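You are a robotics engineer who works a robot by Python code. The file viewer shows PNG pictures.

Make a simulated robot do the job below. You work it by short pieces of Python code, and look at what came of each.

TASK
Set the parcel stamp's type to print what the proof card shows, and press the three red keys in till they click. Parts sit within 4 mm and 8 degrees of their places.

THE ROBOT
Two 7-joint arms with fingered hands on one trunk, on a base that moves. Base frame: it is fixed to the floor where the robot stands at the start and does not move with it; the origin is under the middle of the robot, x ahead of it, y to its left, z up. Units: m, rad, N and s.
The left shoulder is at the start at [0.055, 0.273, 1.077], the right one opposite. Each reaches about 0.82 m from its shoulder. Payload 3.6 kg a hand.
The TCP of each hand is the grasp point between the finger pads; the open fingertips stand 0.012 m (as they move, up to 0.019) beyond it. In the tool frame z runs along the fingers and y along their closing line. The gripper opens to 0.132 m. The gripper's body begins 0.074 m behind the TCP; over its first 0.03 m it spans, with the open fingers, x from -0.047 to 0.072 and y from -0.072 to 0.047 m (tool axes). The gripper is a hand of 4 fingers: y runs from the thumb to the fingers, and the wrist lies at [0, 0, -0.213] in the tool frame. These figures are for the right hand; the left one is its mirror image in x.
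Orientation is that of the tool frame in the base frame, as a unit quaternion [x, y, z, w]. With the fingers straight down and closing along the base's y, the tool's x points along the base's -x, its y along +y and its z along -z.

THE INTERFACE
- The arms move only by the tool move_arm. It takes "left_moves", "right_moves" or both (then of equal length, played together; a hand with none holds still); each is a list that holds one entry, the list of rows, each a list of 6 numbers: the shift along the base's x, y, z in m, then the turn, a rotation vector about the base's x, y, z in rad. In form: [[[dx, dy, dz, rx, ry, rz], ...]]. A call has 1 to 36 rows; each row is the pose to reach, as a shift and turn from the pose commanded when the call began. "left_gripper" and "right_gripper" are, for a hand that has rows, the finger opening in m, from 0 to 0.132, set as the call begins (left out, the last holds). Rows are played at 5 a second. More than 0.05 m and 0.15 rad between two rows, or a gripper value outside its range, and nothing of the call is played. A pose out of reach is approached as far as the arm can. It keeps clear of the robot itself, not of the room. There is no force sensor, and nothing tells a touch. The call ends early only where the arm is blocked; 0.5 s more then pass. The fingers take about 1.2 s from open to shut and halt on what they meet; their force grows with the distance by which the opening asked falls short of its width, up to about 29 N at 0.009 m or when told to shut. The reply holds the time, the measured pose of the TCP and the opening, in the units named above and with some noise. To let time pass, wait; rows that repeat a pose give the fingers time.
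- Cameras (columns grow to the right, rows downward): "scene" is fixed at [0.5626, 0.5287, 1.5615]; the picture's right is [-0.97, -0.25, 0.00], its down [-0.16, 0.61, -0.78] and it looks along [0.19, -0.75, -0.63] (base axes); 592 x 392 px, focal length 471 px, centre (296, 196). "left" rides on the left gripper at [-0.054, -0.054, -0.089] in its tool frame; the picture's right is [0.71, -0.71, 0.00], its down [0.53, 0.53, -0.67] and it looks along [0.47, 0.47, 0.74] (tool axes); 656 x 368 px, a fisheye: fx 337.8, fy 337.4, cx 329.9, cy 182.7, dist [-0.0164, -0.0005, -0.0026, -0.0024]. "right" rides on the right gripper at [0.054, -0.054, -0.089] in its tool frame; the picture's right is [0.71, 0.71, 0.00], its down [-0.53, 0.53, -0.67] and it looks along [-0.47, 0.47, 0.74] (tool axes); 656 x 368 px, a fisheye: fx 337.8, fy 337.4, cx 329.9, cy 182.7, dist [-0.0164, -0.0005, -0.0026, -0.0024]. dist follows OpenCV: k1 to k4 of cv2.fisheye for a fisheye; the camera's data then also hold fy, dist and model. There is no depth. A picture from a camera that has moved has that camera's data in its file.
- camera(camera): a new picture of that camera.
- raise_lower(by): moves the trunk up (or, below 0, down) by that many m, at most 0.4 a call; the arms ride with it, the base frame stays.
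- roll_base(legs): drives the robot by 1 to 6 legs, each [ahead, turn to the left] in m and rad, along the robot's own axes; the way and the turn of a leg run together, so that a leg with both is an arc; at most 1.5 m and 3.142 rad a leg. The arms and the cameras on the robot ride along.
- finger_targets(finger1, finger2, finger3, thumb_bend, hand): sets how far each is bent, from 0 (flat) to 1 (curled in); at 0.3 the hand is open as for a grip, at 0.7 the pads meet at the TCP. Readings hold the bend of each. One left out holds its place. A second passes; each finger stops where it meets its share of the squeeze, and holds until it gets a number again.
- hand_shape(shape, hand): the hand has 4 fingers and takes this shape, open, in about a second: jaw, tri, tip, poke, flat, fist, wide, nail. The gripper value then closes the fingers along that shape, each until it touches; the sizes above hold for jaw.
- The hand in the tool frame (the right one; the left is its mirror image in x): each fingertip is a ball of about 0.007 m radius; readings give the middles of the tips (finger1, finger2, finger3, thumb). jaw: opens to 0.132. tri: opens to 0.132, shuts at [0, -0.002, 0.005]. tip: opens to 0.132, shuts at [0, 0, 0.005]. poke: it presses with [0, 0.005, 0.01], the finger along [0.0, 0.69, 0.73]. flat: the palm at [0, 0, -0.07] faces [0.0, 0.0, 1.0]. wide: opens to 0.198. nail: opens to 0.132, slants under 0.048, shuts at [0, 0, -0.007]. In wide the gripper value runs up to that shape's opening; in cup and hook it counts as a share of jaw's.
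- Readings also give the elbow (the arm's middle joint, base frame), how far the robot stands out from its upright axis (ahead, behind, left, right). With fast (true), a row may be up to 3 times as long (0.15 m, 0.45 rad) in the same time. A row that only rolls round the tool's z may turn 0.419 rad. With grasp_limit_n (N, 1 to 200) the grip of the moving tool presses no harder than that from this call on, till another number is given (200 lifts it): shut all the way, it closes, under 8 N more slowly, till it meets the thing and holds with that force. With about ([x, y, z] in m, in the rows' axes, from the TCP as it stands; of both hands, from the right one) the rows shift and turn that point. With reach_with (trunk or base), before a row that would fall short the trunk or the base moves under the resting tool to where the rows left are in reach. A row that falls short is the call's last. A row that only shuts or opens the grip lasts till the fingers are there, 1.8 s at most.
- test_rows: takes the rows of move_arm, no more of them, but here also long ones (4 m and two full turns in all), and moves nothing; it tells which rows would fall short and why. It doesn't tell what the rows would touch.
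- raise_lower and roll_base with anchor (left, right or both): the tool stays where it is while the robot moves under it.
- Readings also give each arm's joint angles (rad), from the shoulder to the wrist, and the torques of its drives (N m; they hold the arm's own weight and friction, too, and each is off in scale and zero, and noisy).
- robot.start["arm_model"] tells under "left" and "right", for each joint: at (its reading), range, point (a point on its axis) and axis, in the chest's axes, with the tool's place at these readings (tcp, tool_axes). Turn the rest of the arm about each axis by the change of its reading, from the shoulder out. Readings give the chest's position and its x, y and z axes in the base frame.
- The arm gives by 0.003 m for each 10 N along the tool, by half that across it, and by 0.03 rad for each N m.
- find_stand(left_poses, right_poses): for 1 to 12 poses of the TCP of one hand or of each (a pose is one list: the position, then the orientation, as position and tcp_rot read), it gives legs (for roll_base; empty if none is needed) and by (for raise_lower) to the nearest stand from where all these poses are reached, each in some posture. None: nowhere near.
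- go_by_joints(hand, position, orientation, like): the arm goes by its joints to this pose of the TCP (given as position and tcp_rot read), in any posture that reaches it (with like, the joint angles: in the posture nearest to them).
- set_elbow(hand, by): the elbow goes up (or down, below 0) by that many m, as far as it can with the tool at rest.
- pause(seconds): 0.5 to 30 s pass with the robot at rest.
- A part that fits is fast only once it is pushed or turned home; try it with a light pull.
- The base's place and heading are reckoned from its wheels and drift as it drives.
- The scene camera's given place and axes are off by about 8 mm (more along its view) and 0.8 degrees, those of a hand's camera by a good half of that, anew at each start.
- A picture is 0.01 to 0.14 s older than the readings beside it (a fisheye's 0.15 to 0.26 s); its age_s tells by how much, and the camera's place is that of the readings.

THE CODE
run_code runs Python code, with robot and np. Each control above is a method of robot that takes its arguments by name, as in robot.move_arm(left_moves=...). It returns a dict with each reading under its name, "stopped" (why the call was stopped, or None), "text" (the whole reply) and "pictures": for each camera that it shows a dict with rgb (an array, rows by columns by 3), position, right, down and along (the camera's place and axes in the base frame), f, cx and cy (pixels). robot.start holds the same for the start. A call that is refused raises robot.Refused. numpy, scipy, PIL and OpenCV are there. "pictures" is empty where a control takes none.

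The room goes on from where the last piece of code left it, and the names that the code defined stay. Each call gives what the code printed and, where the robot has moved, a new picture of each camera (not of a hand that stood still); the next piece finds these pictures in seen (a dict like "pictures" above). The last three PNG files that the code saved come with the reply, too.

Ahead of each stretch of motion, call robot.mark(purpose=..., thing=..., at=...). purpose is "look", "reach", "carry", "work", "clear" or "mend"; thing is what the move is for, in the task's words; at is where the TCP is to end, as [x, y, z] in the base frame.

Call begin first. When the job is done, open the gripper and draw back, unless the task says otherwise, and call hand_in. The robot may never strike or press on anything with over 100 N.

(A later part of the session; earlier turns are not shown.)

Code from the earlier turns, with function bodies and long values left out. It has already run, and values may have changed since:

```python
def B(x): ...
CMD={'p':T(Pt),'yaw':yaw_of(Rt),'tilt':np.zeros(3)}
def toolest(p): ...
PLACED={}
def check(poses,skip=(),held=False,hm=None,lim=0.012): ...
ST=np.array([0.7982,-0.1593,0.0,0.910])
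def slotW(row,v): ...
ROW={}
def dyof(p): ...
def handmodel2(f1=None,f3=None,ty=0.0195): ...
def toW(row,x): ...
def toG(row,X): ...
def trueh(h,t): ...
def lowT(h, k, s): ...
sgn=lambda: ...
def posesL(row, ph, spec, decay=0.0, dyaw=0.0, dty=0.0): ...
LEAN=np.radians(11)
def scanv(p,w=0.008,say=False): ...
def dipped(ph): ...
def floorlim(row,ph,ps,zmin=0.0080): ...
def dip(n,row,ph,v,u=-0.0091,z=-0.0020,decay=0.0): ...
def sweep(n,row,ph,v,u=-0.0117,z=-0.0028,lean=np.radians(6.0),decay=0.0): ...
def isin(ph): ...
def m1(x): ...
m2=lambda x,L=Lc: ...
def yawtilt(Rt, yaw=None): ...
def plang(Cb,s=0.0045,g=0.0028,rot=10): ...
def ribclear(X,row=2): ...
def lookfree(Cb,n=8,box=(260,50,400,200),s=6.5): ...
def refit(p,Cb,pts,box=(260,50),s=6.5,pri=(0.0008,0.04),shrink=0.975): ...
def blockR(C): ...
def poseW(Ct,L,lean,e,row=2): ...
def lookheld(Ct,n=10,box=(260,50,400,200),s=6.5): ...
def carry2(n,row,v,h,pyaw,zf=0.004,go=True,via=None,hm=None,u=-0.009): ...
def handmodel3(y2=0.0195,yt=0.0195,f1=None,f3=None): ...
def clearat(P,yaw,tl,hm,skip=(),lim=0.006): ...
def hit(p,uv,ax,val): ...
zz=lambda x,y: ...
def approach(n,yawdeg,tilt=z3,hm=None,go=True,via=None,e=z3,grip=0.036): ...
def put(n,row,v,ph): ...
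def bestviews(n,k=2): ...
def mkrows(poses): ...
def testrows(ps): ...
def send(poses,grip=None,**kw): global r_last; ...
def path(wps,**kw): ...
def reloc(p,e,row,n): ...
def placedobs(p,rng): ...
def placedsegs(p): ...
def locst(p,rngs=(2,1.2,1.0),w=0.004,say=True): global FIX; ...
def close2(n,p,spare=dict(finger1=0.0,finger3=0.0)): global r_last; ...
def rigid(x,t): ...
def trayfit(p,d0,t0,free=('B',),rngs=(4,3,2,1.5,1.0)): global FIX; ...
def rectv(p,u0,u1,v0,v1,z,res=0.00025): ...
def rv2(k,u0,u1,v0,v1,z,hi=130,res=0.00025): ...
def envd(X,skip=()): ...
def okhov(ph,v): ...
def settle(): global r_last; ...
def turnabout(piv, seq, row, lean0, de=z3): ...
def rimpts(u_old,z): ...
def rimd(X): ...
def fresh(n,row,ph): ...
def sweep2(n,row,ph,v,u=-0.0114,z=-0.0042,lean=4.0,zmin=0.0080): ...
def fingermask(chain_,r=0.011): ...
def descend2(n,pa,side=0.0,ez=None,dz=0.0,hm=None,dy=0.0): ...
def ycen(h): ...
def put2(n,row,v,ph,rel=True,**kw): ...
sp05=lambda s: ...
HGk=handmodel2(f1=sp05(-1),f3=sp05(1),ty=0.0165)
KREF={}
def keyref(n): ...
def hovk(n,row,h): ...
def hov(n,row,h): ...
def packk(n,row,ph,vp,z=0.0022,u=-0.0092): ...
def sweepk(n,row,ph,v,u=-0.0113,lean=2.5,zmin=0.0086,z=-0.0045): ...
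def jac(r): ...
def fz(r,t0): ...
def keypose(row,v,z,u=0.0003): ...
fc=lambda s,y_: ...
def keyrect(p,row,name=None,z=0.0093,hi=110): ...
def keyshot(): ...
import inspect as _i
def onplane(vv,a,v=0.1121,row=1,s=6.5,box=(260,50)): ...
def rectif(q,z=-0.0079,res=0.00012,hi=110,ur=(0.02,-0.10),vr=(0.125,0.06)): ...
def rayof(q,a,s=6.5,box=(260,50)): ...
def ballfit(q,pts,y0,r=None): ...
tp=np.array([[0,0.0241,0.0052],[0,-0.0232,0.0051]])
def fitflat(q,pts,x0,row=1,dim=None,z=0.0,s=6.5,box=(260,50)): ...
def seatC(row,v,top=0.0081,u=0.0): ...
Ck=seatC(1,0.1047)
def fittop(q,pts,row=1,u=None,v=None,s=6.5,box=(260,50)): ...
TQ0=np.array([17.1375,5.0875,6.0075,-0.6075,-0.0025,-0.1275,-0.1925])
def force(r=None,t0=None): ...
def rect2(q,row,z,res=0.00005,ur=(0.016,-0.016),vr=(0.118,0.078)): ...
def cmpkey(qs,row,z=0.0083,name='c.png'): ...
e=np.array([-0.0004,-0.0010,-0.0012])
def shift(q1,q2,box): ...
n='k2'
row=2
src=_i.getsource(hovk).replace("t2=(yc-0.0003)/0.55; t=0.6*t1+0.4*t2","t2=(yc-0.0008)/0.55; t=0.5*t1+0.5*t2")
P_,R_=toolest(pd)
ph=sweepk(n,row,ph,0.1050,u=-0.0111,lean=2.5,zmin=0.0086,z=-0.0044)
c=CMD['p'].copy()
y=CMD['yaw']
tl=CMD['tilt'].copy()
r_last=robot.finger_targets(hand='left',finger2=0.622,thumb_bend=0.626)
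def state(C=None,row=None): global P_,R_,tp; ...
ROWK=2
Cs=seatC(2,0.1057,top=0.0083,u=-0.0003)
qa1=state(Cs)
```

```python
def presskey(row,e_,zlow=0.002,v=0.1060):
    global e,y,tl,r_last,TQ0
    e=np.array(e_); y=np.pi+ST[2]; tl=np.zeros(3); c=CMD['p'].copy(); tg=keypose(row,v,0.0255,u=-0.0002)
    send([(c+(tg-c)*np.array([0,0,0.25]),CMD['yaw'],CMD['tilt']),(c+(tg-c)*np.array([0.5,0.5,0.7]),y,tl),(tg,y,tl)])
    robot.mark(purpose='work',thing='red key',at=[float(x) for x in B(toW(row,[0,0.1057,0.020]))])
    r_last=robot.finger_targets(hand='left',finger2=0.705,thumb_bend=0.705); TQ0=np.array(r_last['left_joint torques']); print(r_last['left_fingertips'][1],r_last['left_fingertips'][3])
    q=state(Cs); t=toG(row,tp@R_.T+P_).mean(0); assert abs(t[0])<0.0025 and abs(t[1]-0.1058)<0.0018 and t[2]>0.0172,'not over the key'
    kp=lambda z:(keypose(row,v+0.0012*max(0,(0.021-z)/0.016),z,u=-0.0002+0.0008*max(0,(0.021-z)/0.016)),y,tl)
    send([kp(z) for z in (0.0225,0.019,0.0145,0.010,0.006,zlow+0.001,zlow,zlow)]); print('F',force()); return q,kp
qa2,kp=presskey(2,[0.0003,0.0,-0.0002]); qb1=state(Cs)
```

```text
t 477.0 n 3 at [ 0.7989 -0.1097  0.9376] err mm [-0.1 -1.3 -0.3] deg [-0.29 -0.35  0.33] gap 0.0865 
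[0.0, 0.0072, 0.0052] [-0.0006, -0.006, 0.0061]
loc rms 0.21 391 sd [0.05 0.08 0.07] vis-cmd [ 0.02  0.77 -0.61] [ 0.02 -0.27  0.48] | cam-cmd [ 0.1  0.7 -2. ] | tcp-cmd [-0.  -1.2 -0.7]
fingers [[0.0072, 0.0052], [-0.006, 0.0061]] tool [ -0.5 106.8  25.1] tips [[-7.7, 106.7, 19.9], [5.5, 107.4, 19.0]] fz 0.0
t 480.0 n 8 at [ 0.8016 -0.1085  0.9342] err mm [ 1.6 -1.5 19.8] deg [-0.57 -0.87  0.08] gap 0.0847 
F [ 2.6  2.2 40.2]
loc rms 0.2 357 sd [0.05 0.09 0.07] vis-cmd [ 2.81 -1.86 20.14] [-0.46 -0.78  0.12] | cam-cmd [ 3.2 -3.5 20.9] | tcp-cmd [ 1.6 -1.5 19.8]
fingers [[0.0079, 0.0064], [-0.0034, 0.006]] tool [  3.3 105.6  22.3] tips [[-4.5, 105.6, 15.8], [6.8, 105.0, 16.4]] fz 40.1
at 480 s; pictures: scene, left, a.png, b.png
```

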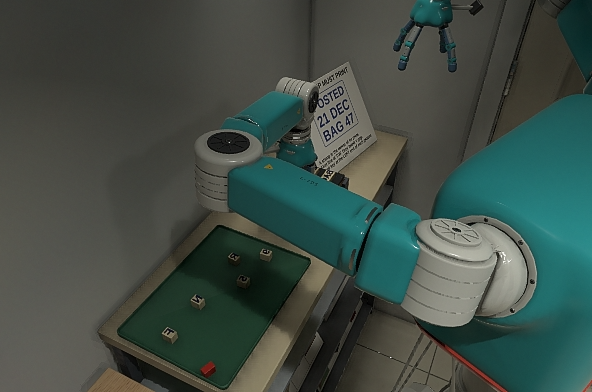

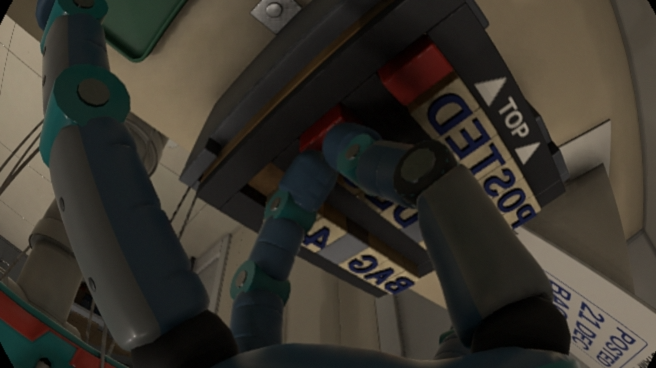

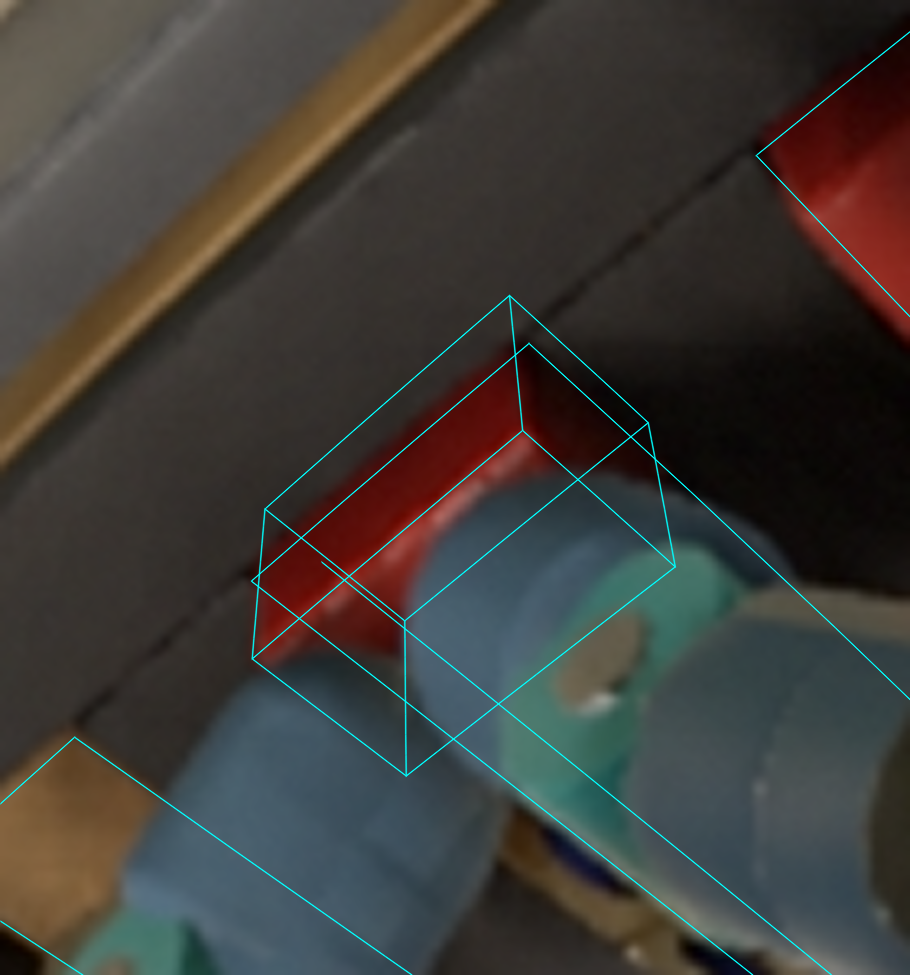

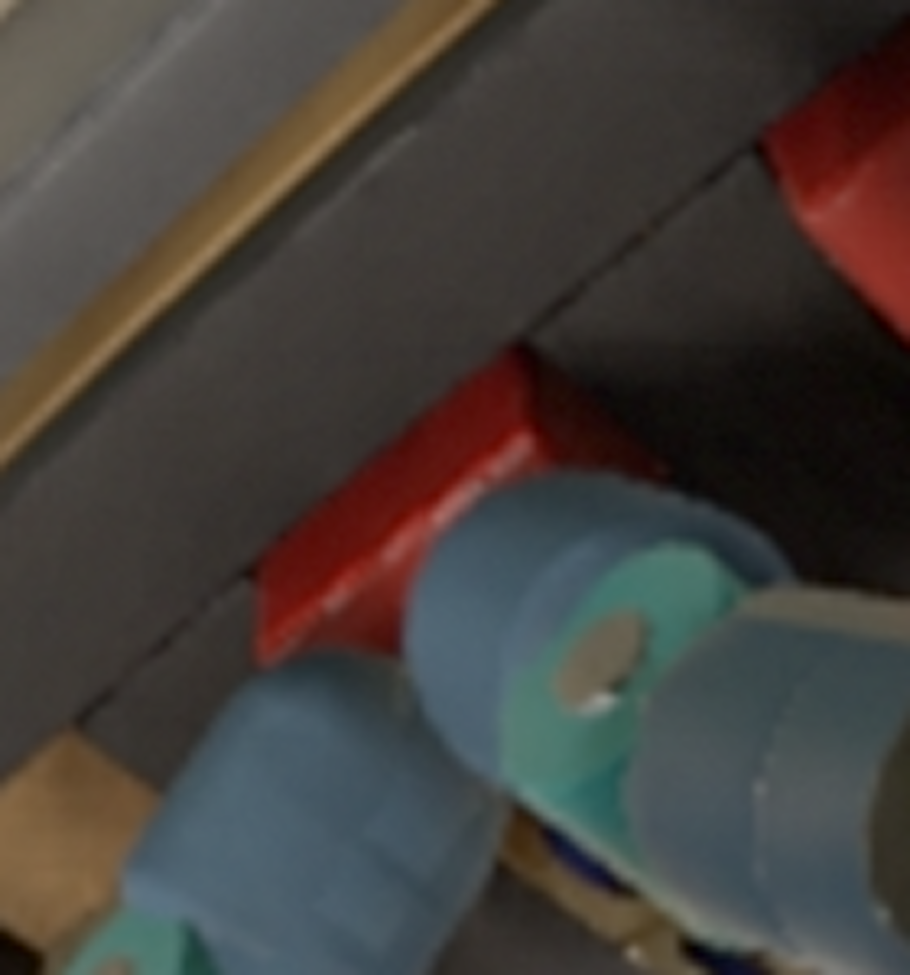

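```python
send([kp(z) for z in (0.007,0.014,0.021,0.0245)]); r_last=robot.finger_targets(hand='left',finger2=0.624,thumb_bend=0.628); qb2=state(Cs)
cmpkey([qa1,qa2,qb1,qb2],2)
```

```text
t 481.3 n 4 at [ 0.7998 -0.1089  0.9384] err mm [ 0.8 -0.5  1.5] deg [ 0.15  0.18 -0.08] gap 0.0848 
loc rms 0.18 428 sd [0.05 0.08 0.07] vis-cmd [0.18 0.03 1.36] [0.17 0.03 0.15] | cam-cmd [ 1.  -0.9  0.8] | tcp-cmd [ 1.  -0.5  1.3]
fingers [[0.0205, 0.005], [-0.0206, 0.0051]] tool [ -0.3 106.   26.1] tips [[-20.8, 106.8, 21.1], [20.3, 105.8, 20.9]] fz 0.6
at 482 s; pictures: scene, left, a.png, b.png, c.png
```

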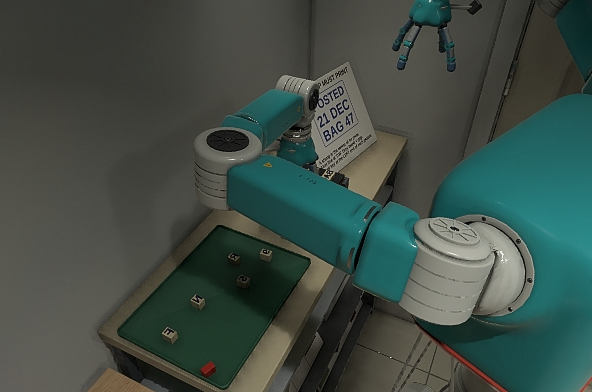

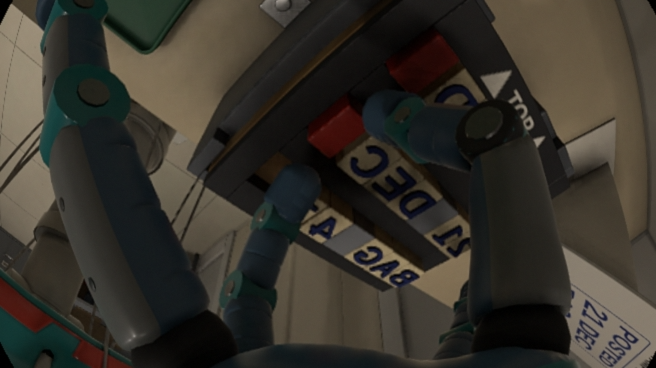

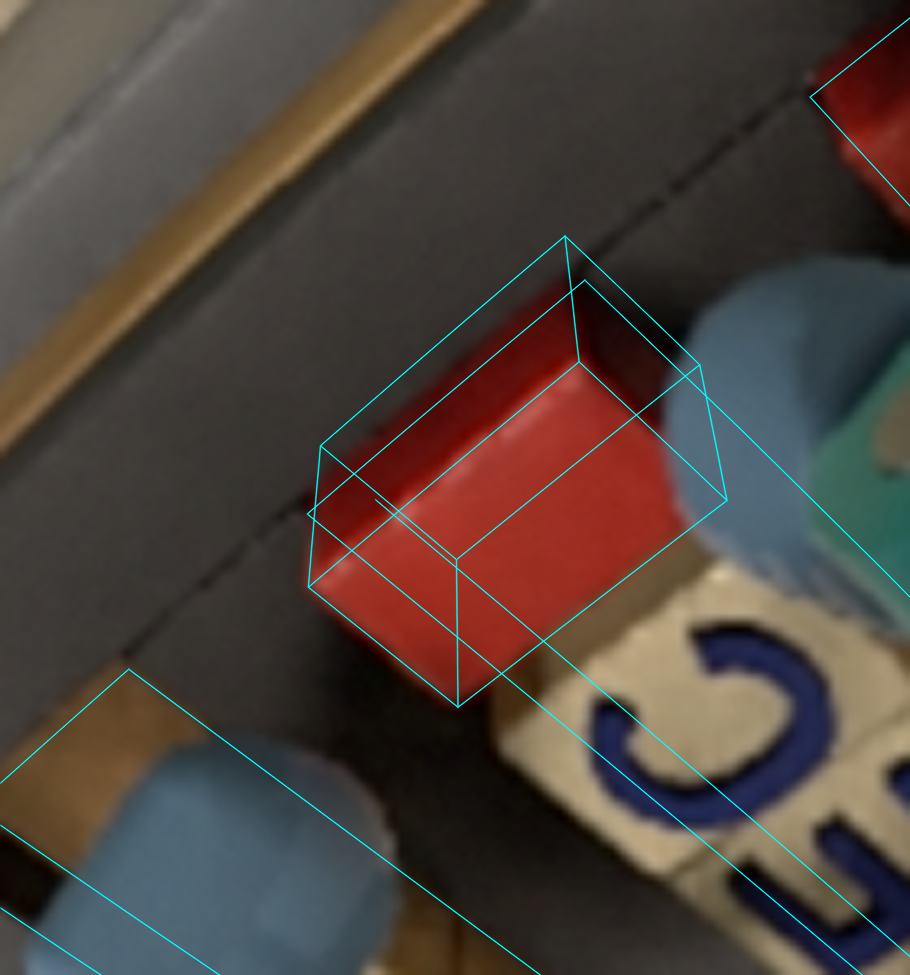

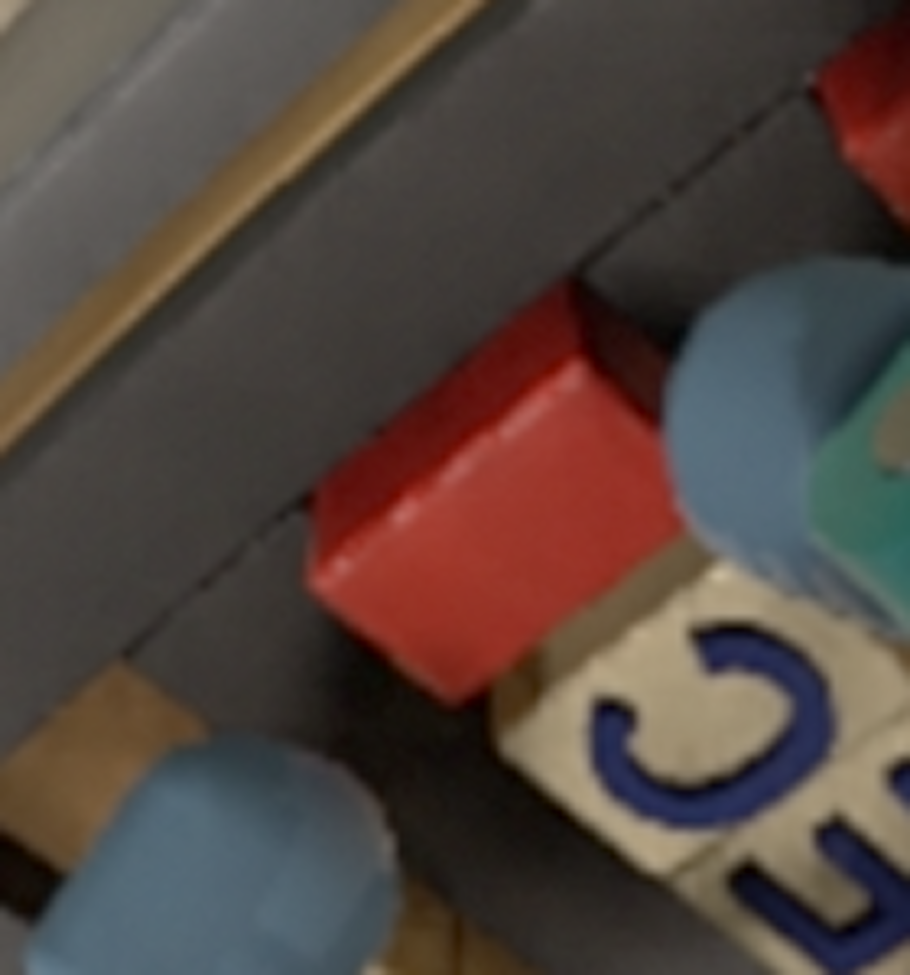

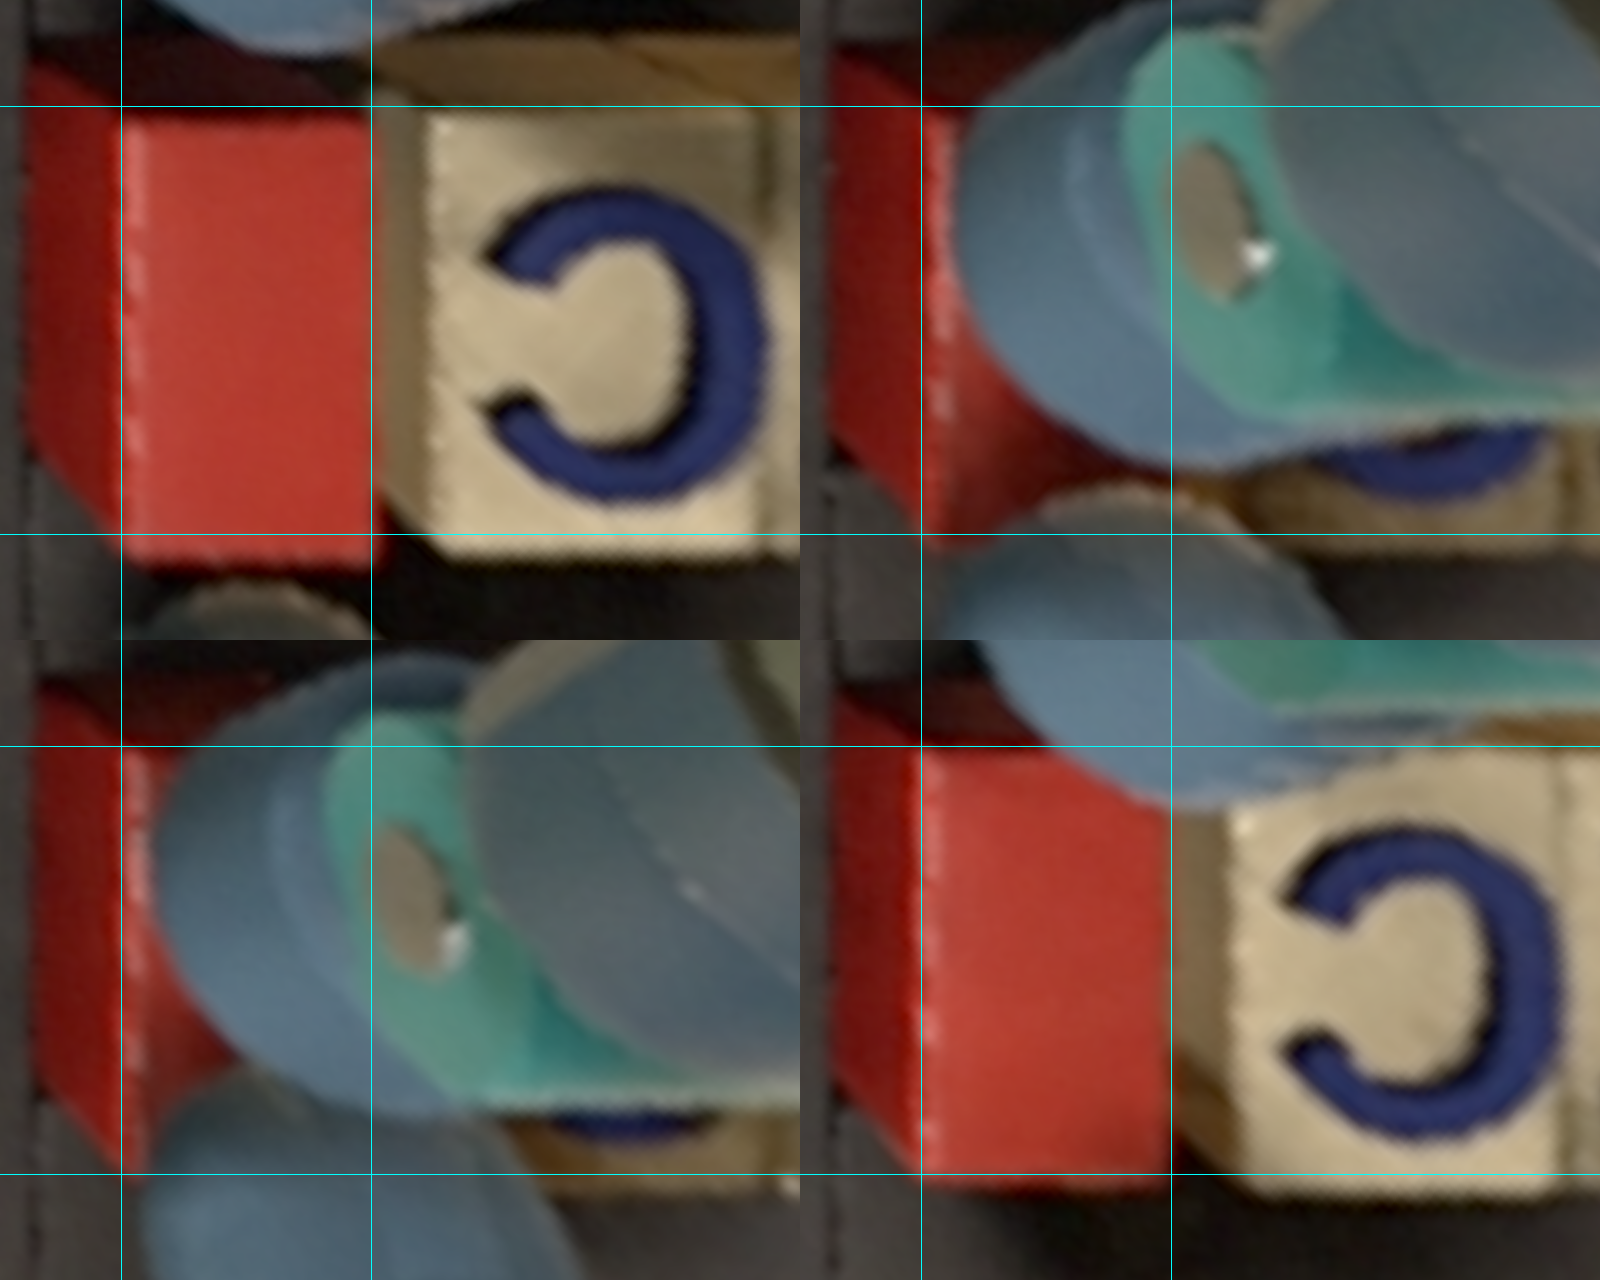

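```python
PLACED['k2']=slotW(2,0.1057); ROW['k2']=2
e=np.array([0.0,0.0001,0.0004]); tg=keypose(2,0.1060,0.0140,u=-0.0011); c=CMD['p'].copy()
robot.mark(purpose='work',thing='red key',at=[float(x) for x in B(tg)])
send([(c+(tg-c)*np.array([a,a,b]),y,tl) for a,b in [(0.6,0.3),(1,0.7),(1,0.93),(1,1)]]); settle(); print('F',force()); qc1=state(Cs)
```

```text
t 483.3 n 4 at [ 0.8002 -0.1089  0.9245] err mm [ 1.7 -0.4 -1.3] deg [ 0.07  0.09 -0.08] gap 0.0864 
F [-0.1  0.5  0.7]
loc rms 0.18 406 sd [0.04 0.09 0.06] vis-cmd [ 0.97  0.32 -0.17] [0.18 0.06 0.23] | cam-cmd [ 1.1 -0.3  0.1] | tcp-cmd [ 1.7 -0.4 -1.4]
fingers [[0.0205, 0.005], [-0.0206, 0.0051]] tool [ -0.1 106.2  13.4] tips [[-20.6, 106.9, 8.5], [20.5, 106.0, 8.3]] fz 0.4
at 484 s; pictures: scene, left, a.png, b.png
```

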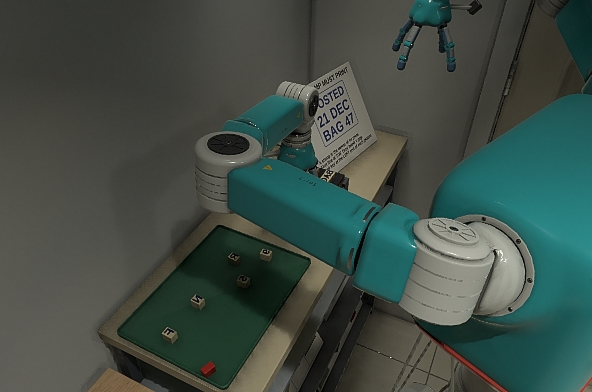

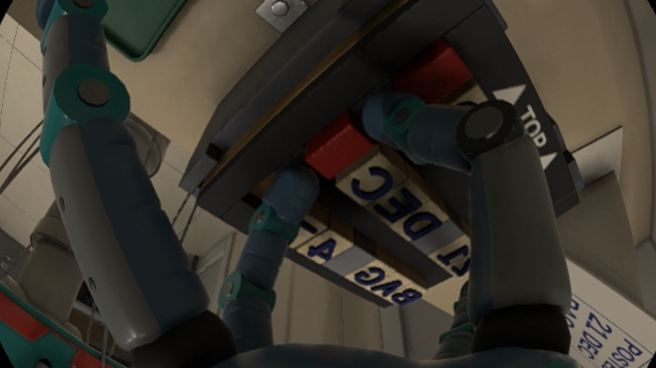

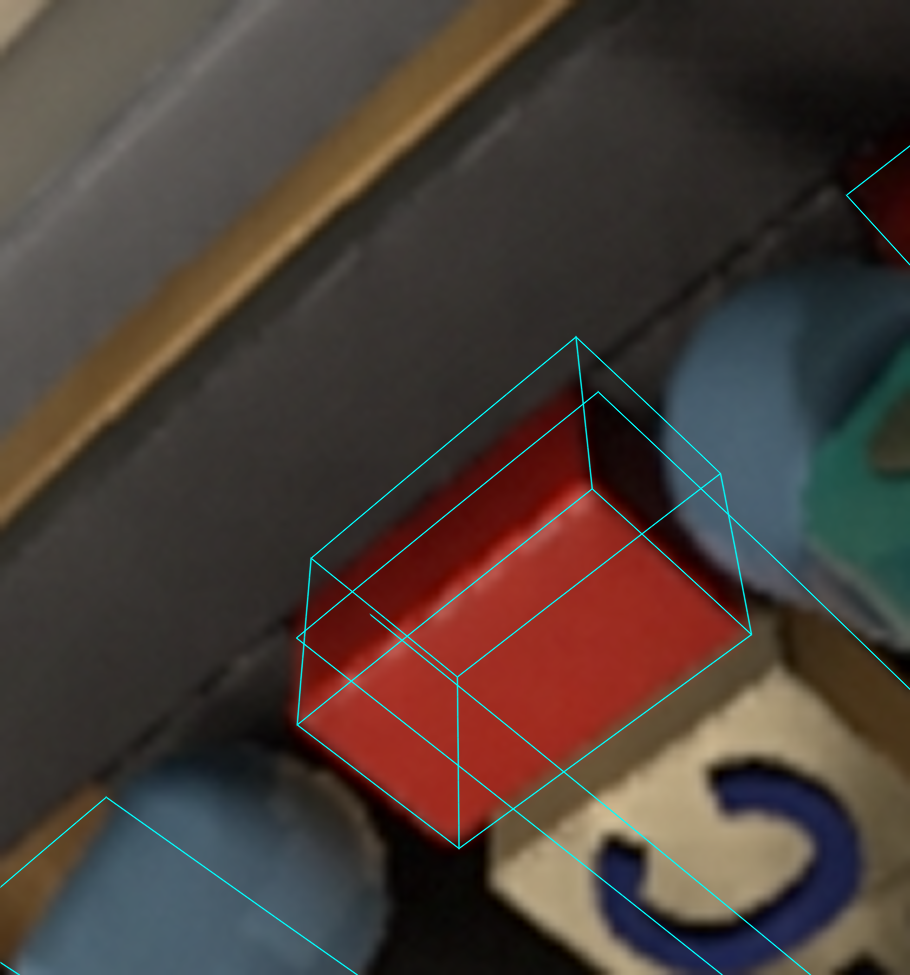

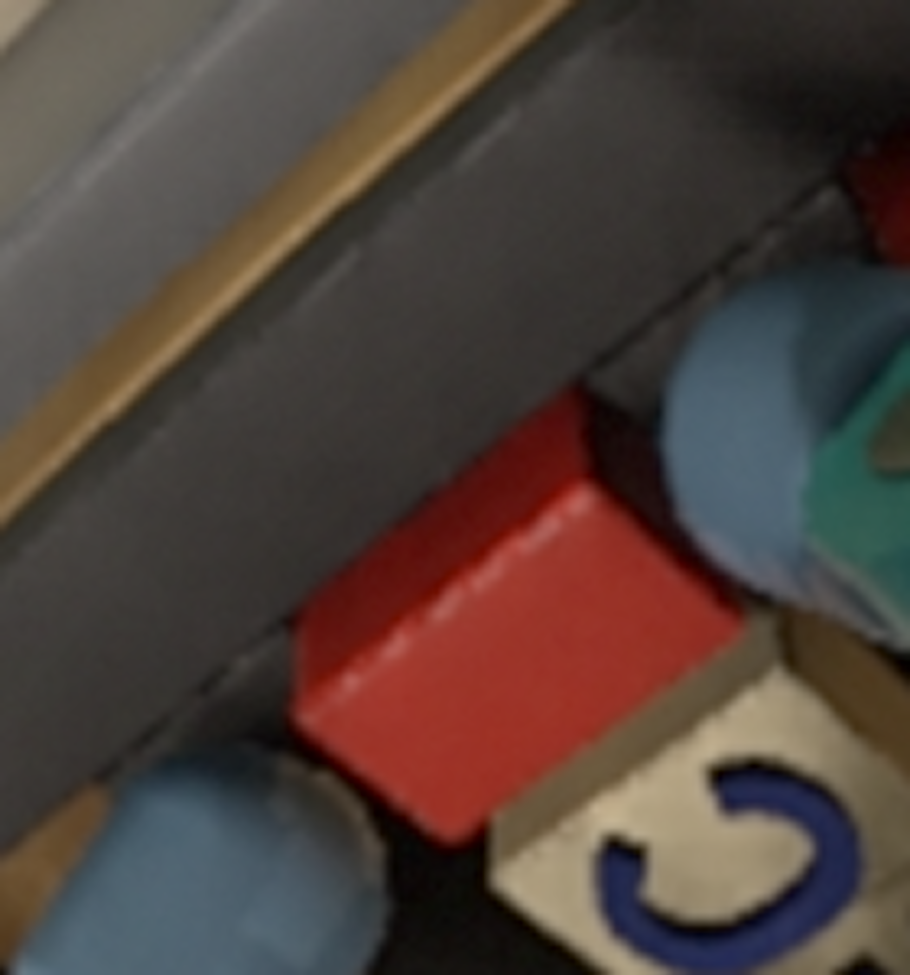

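```python
def pulltest(row,q0,d=0.0021):
    global r_last
    tq0=np.array(r_last['left_joint torques'])
    r_last=robot.finger_targets(hand='left',finger2=0.653,thumb_bend=0.658); print('F pinch',force(t0=tq0)); q1=state(Cs)
    c=CMD['p'].copy(); send([(c+[0,0,d*0.45],y,tl),(c+[0,0,d],y,tl)]); settle(); print('F pull',force(t0=tq0)); q2=state(Cs)
    cmpkey([q0,q1,q2],row); return q1,q2
qc2,qc3=pulltest(2,qc1)
```

```text
F pinch [-4.9  0.3  0.8]
loc rms 0.19 431 sd [0.04 0.08 0.06] vis-cmd [ 1.51 -0.02  0.76] [ 0.17  0.   -0.17] | cam-cmd [-0.3 -1.2 -1.9] | tcp-cmd [-1.1 -0.6 -1.1]
fingers [[0.0119, 0.004], [-0.02, 0.002]] tool [  0.4 105.9  14.4] tips [[-11.5, 105.9, 10.4], [20.4, 106.8, 12.4]] fz -0.3
t 486.0 n 2 at [ 0.7998 -0.1082  0.926 ] err mm [ 1.3  0.3 -1.9] deg [0.06 0.25 0.01] gap 0.086 
F pull [-0.1  0.5 -0.2]
loc rms 0.19 438 sd [0.04 0.08 0.06] vis-cmd [ 1.26 -0.45  0.24] [ 0.2  -0.02 -0.07] | cam-cmd [-0.1 -1.9 -0. ] | tcp-cmd [ 0.8  0.2 -1.9]
fingers [[0.0142, 0.0034], [-0.0168, 0.0068]] tool [  0.2 105.4  15.9] tips [[-14.0, 106.2, 12.5], [17.0, 105.4, 9.1]] fz -0.0
at 486 s; pictures: scene, a.png, b.png, c.png
```

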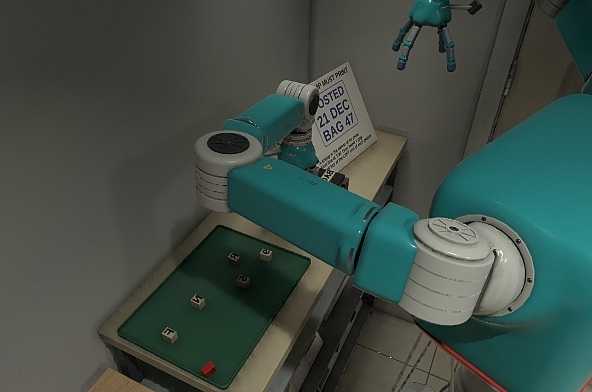

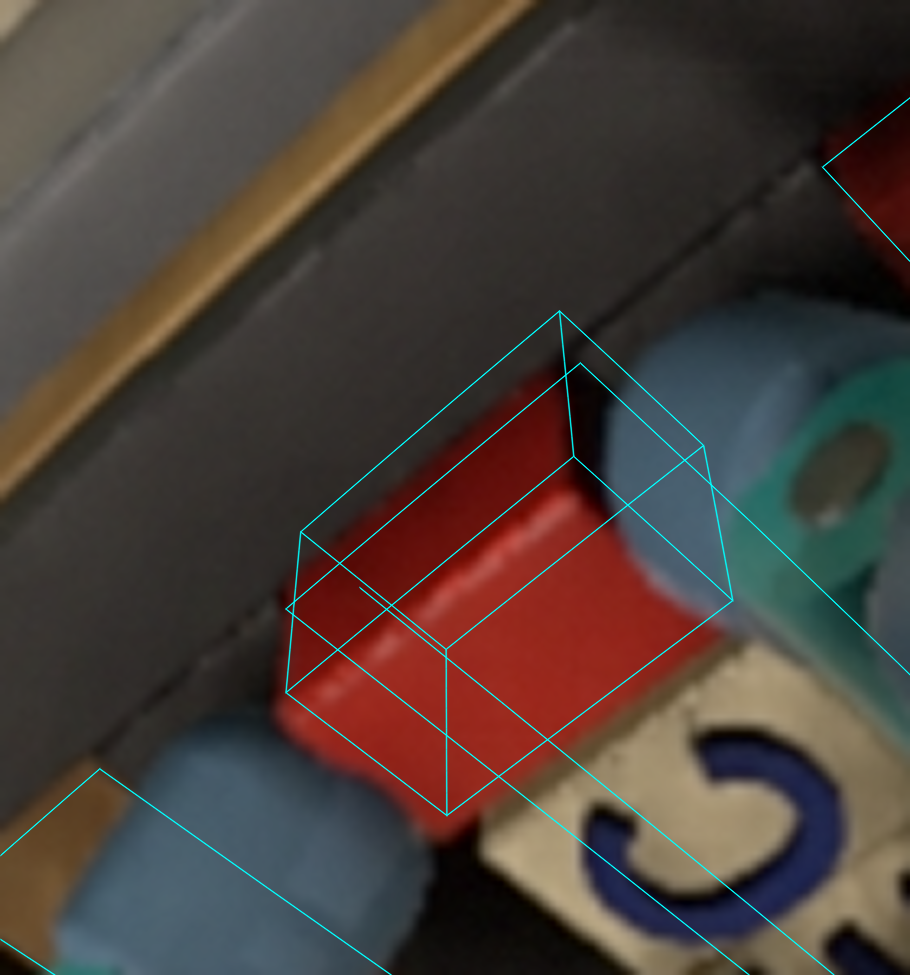

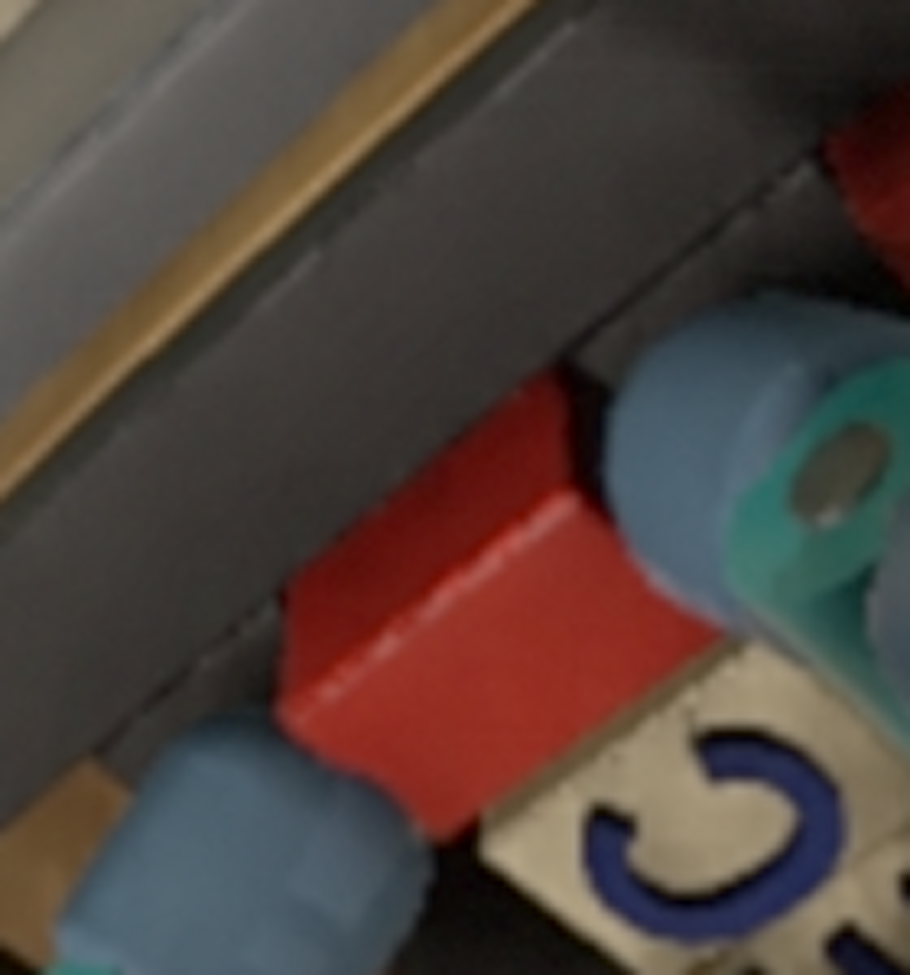

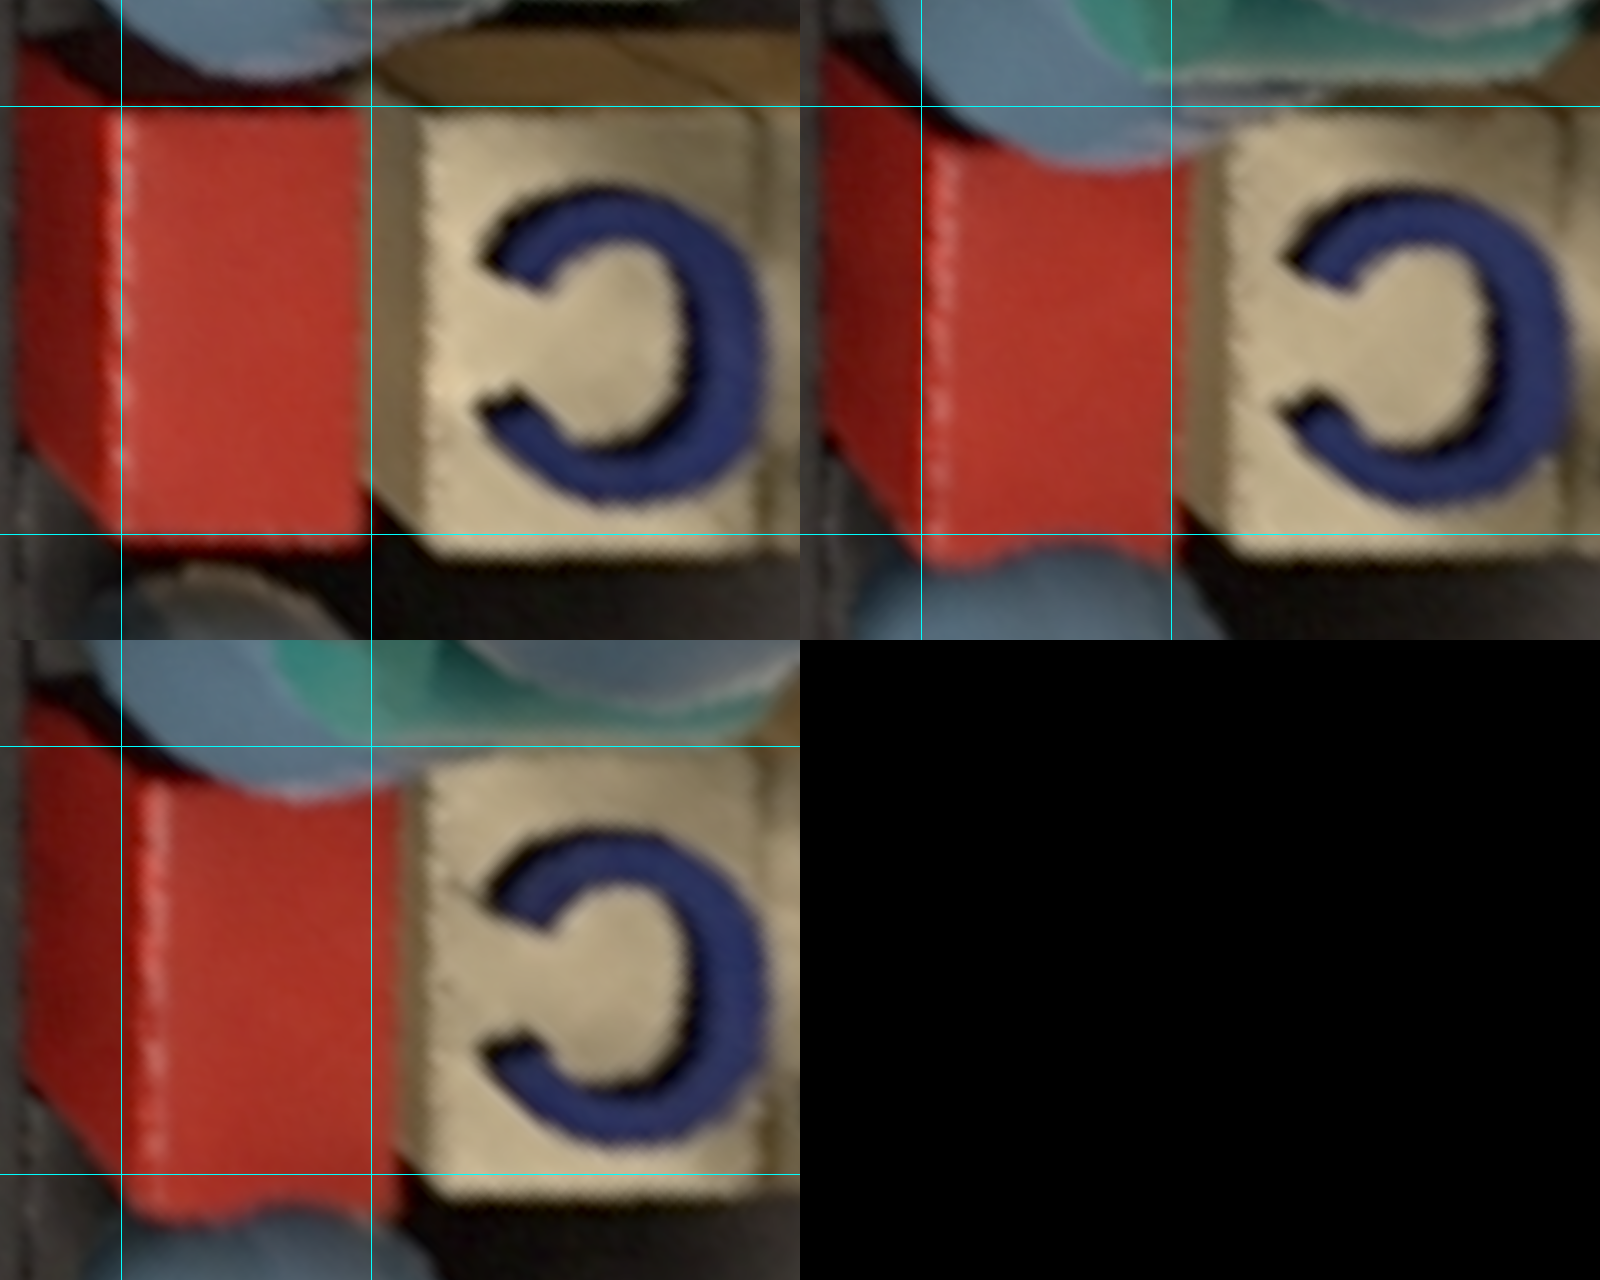

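```python
n='k2'; row=2; PLACED.pop(n,None); h=np.array([0,0.0003,0.0045,0,0,0.]); KREF[n]=h+np.array([0,0,0.0018,0,0,0])
ph=hov(n,row,h); print(np.round(ph['ht'][:3]*1e3,2))
```

```text
in hand mm [0.85 2.06 7.11] deg [ 1.86 -1.12  0.43] sd [0.32 0.34 0.56 0.97 0.7  0.5 ] rms 0.2 53
loc rms 0.19 458 sd [0.04 0.08 0.06] vis-cmd [ 1.26 -0.4   0.22] [ 0.19 -0.   -0.06] | cam-cmd [-0.1 -1.9 -0. ] | tcp-cmd [ 0.8  0.2 -1.9]
foot u,v,z mm [ -1.38 105.04  -7.19] yaw -0.51 lean u,v [-1.87 -1.3 ]
t [2.6 2.4] near edge [-11.2  106.43  -5.33] far edge [ 10.79 106.24  -4.62] tips u,z [-14.   12.5  17.    9.1] tq [16.5  4.8  6.  -0.3  0. ]
  Ea u,v,z [ 0.36 72.71 -7.51] yaw -0.1 sd [0.25 0.41 0.45] rms 0.23 35
  C u,v,z [-0.01 89.27 -7.92] yaw 0.2 sd [0.42 0.46 0.68] rms 0.12 25
[-0.45  0.9   4.61]
at 486 s; pictures: a.png
```

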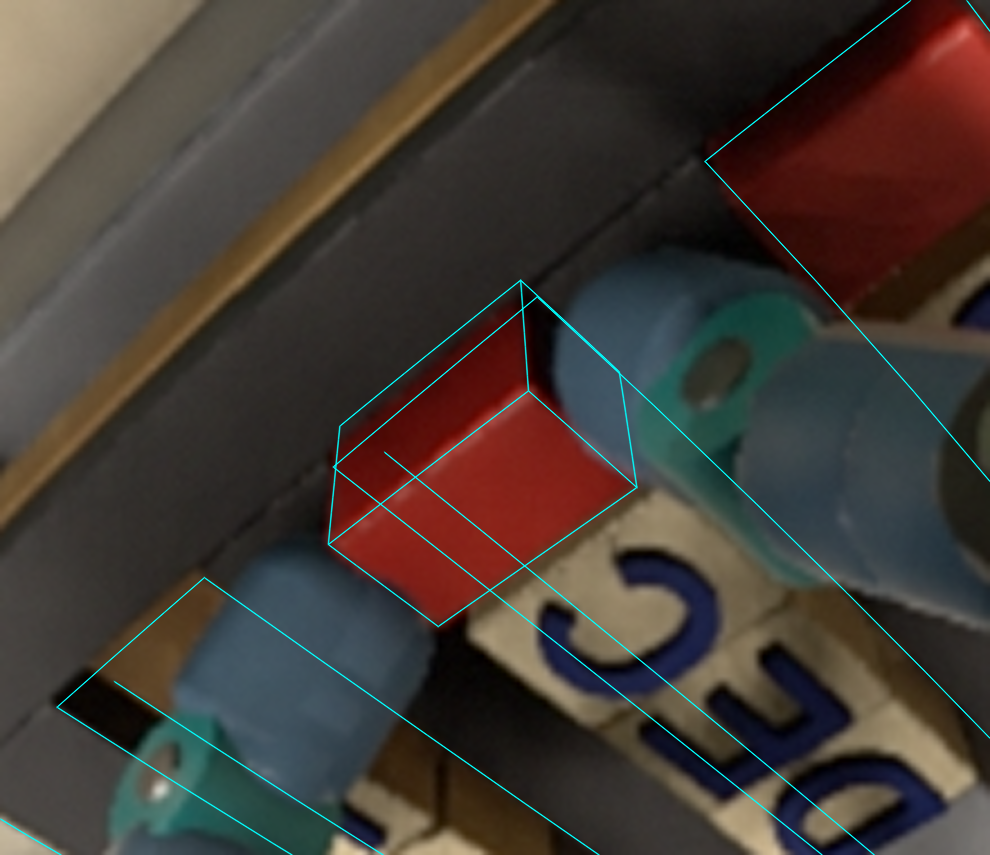

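```python
dl=LEAN+np.arcsin(ph['ax'][0]); L=ph['L']
sp=[(L[0]+0.0001,L[1]-0.0004,-0.0035,0),(L[0]+0.0002,L[1]-0.0007,-0.0008,0),(L[0]+0.0003,L[1]-0.0007,0.003,0.05*dl),(-0.0102,0.1057,0.008,0.4*dl),(-0.0095,0.1057,0.011,0.75*dl),(-0.0093,0.1057,0.0115,0.85*dl)]
ps=posesL(row,ph,sp,0.0,0); robot.mark(purpose='mend',thing='red key',at=[float(x) for x in B(ps[-1][0])])
send(ps); settle(); ph=hov(n,row,ph['h'])
```

```text
t 487.9 n 6 at [ 0.7975 -0.1098  0.9451] err mm [ 0.2 -0.5 -1. ] deg [ 0.17  0.36 -0.01] gap 0.0864 
in hand mm [ 0.46 -0.95  5.35] deg [-5.63 -2.52 -0.17] sd [0.31 0.29 0.44 0.77 0.63 0.47] rms 0.21 55
loc rms 0.19 465 sd [0.06 0.08 0.07] vis-cmd [-0.04  0.1  -0.35] [ 0.23  0.17 -0.14] | cam-cmd [ 0.9 -0.3 -0.4] | tcp-cmd [-0.  -0.8 -1.1]
foot u,v,z mm [ -0.03 105.55  12.37] yaw 0.14 lean u,v [-1.96 -2.72]
t [ 0.9 -3.1] near edge [-11.38 104.94  10.48] far edge [ 10.61 105.    11.24] tips u,z [-14.4  28.2  16.7  29.1] tq [15.6  5.   6.  -0.9 -0.1]
  Ea u,v,z [ 0.3  72.85 -7.38] yaw 0.3 sd [0.38 0.72 1.02] rms 0.25 21
at 488 s; pictures: scene, left, a.png
```

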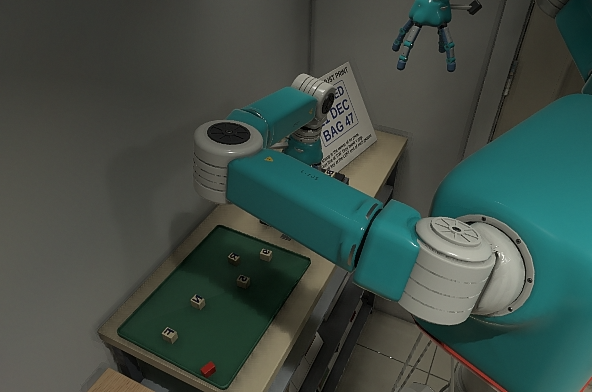

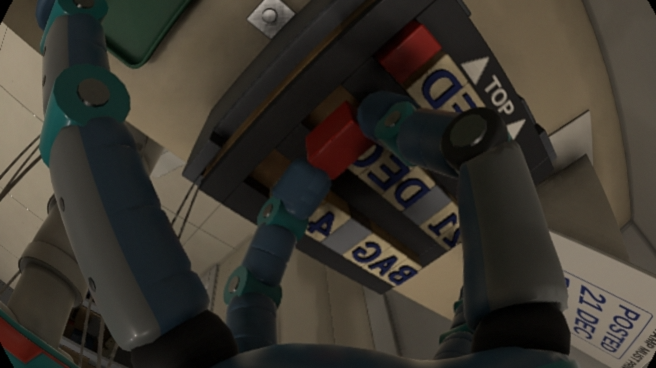

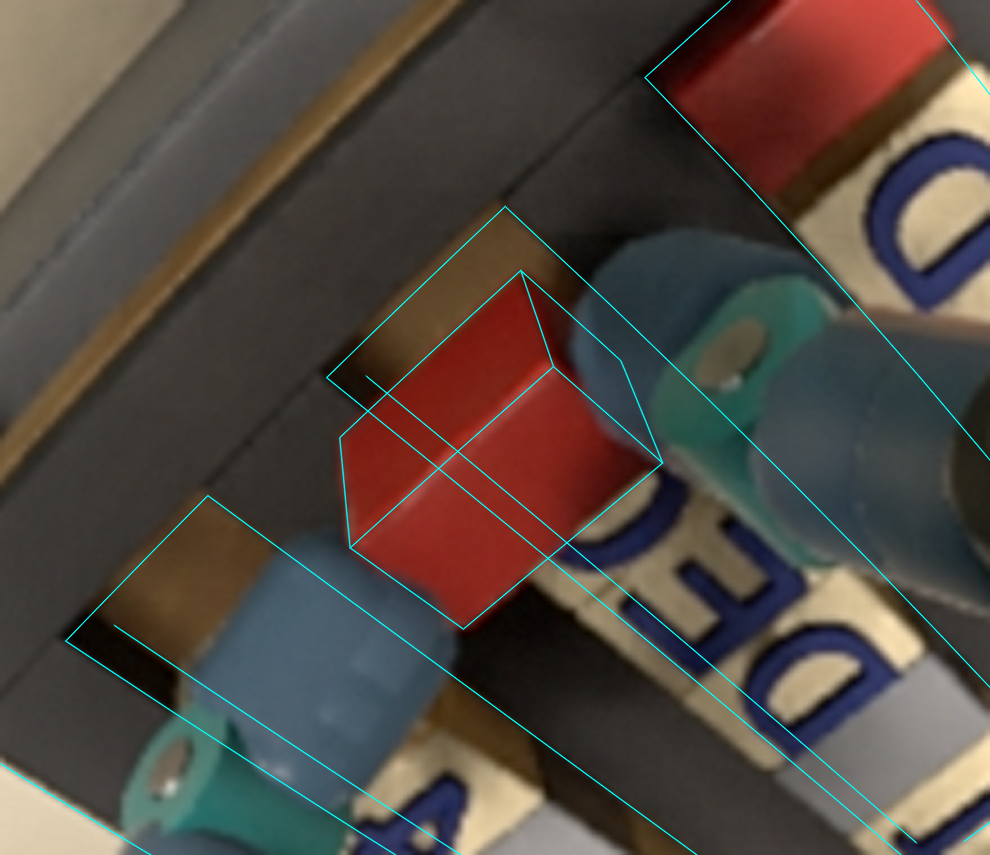

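```python
src=_i.getsource(hovk) if False else src
src=src.replace("t2=(yc-0.0008)/0.55","t2=(yc-0.0004-np.array(r_last['left_fingertips'])[[1,3],1].mean())/0.55"); exec(src,globals())
KREF[n][2]=0.0047+0.0018; ph=hov(n,row,ph['h'])
dl=np.radians(10)+np.arcsin(ph['ax'][0]); L=ph['L']
sp=[(L[0]+0.0006,0.1052,0.0095,0.35*dl),(-0.0096,0.1051,0.0062,0.8*dl),(-0.0091,0.1050,0.0036,dl),(-0.0090,0.1050,0.0028,dl)]
ps=posesL(row,ph,sp,0.0,0); check(ps,hm=HGk,lim=0.004); robot.mark(purpose='mend',thing='red key',at=[float(x) for x in B(ps[-1][0])])
send(ps); settle(); ph=hov(n,row,ph['h'])
```

```text
in hand mm [ 0.41 -1.04  5.29] deg [-6.15 -2.41 -0.05] sd [0.3  0.28 0.44 0.75 0.58 0.47] rms 0.2 55
loc rms 0.19 470 sd [0.06 0.08 0.07] vis-cmd [-0.04  0.08 -0.35] [ 0.23  0.16 -0.15] | cam-cmd [ 0.9 -0.3 -0.4] | tcp-cmd [-0.  -0.8 -1.1]
foot u,v,z mm [ -0.08 105.56  12.44] yaw 0.02 lean u,v [-1.45 -2.62]
t [0.6 2.3] near edge [-10.6  106.32  13.4 ] far edge [ 11.39 106.33  13.95] tips u,z [-14.4  28.2  16.7  29.1] tq [15.6  5.   6.  -0.9 -0.1]
  Ea u,v,z [ 0.21 72.69 -7.65] yaw 0.2 sd [0.39 0.74 1.07] rms 0.23 20
rows 4 near: {'@C': ('f2', 3, 3.1)}
t 489.6 n 4 at [ 0.7961 -0.113   0.9345] err mm [ 0.2 -2.4 -2. ] deg [ 0.16 -0.01 -0.01] gap 0.0864 
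in hand mm [ 0.33 -1.08  5.23] deg [-5.57 -2.45 -0.41] sd [0.33 0.38 0.53 0.95 0.67 0.57] rms 0.14 52
loc rms 0.18 476 sd [0.06 0.06 0.06] vis-cmd [ 0.85 -0.47 -0.51] [ 0.16 -0.14 -0.15] | cam-cmd [ 1.4 -0.9 -0.8] | tcp-cmd [ 0.1 -2.5 -1.9]
foot u,v,z mm [  2.72 103.71   3.38] yaw 0.35 lean u,v [-10.8   -2.55]
t [0.5 2.3] near edge [ -7.81 104.38   2.53] far edge [ 13.8  104.52   6.69] tips u,z [-14.   16.6  16.6  22.3] tq [15.5  5.7  5.8 -0.5 -0.2]
  Ea u,v,z [ 0.36 73.01 -6.77] yaw 0.7 sd [0.27 0.84 1.08] rms 0.28 23
at 490 s; pictures: scene, left, a.png
```

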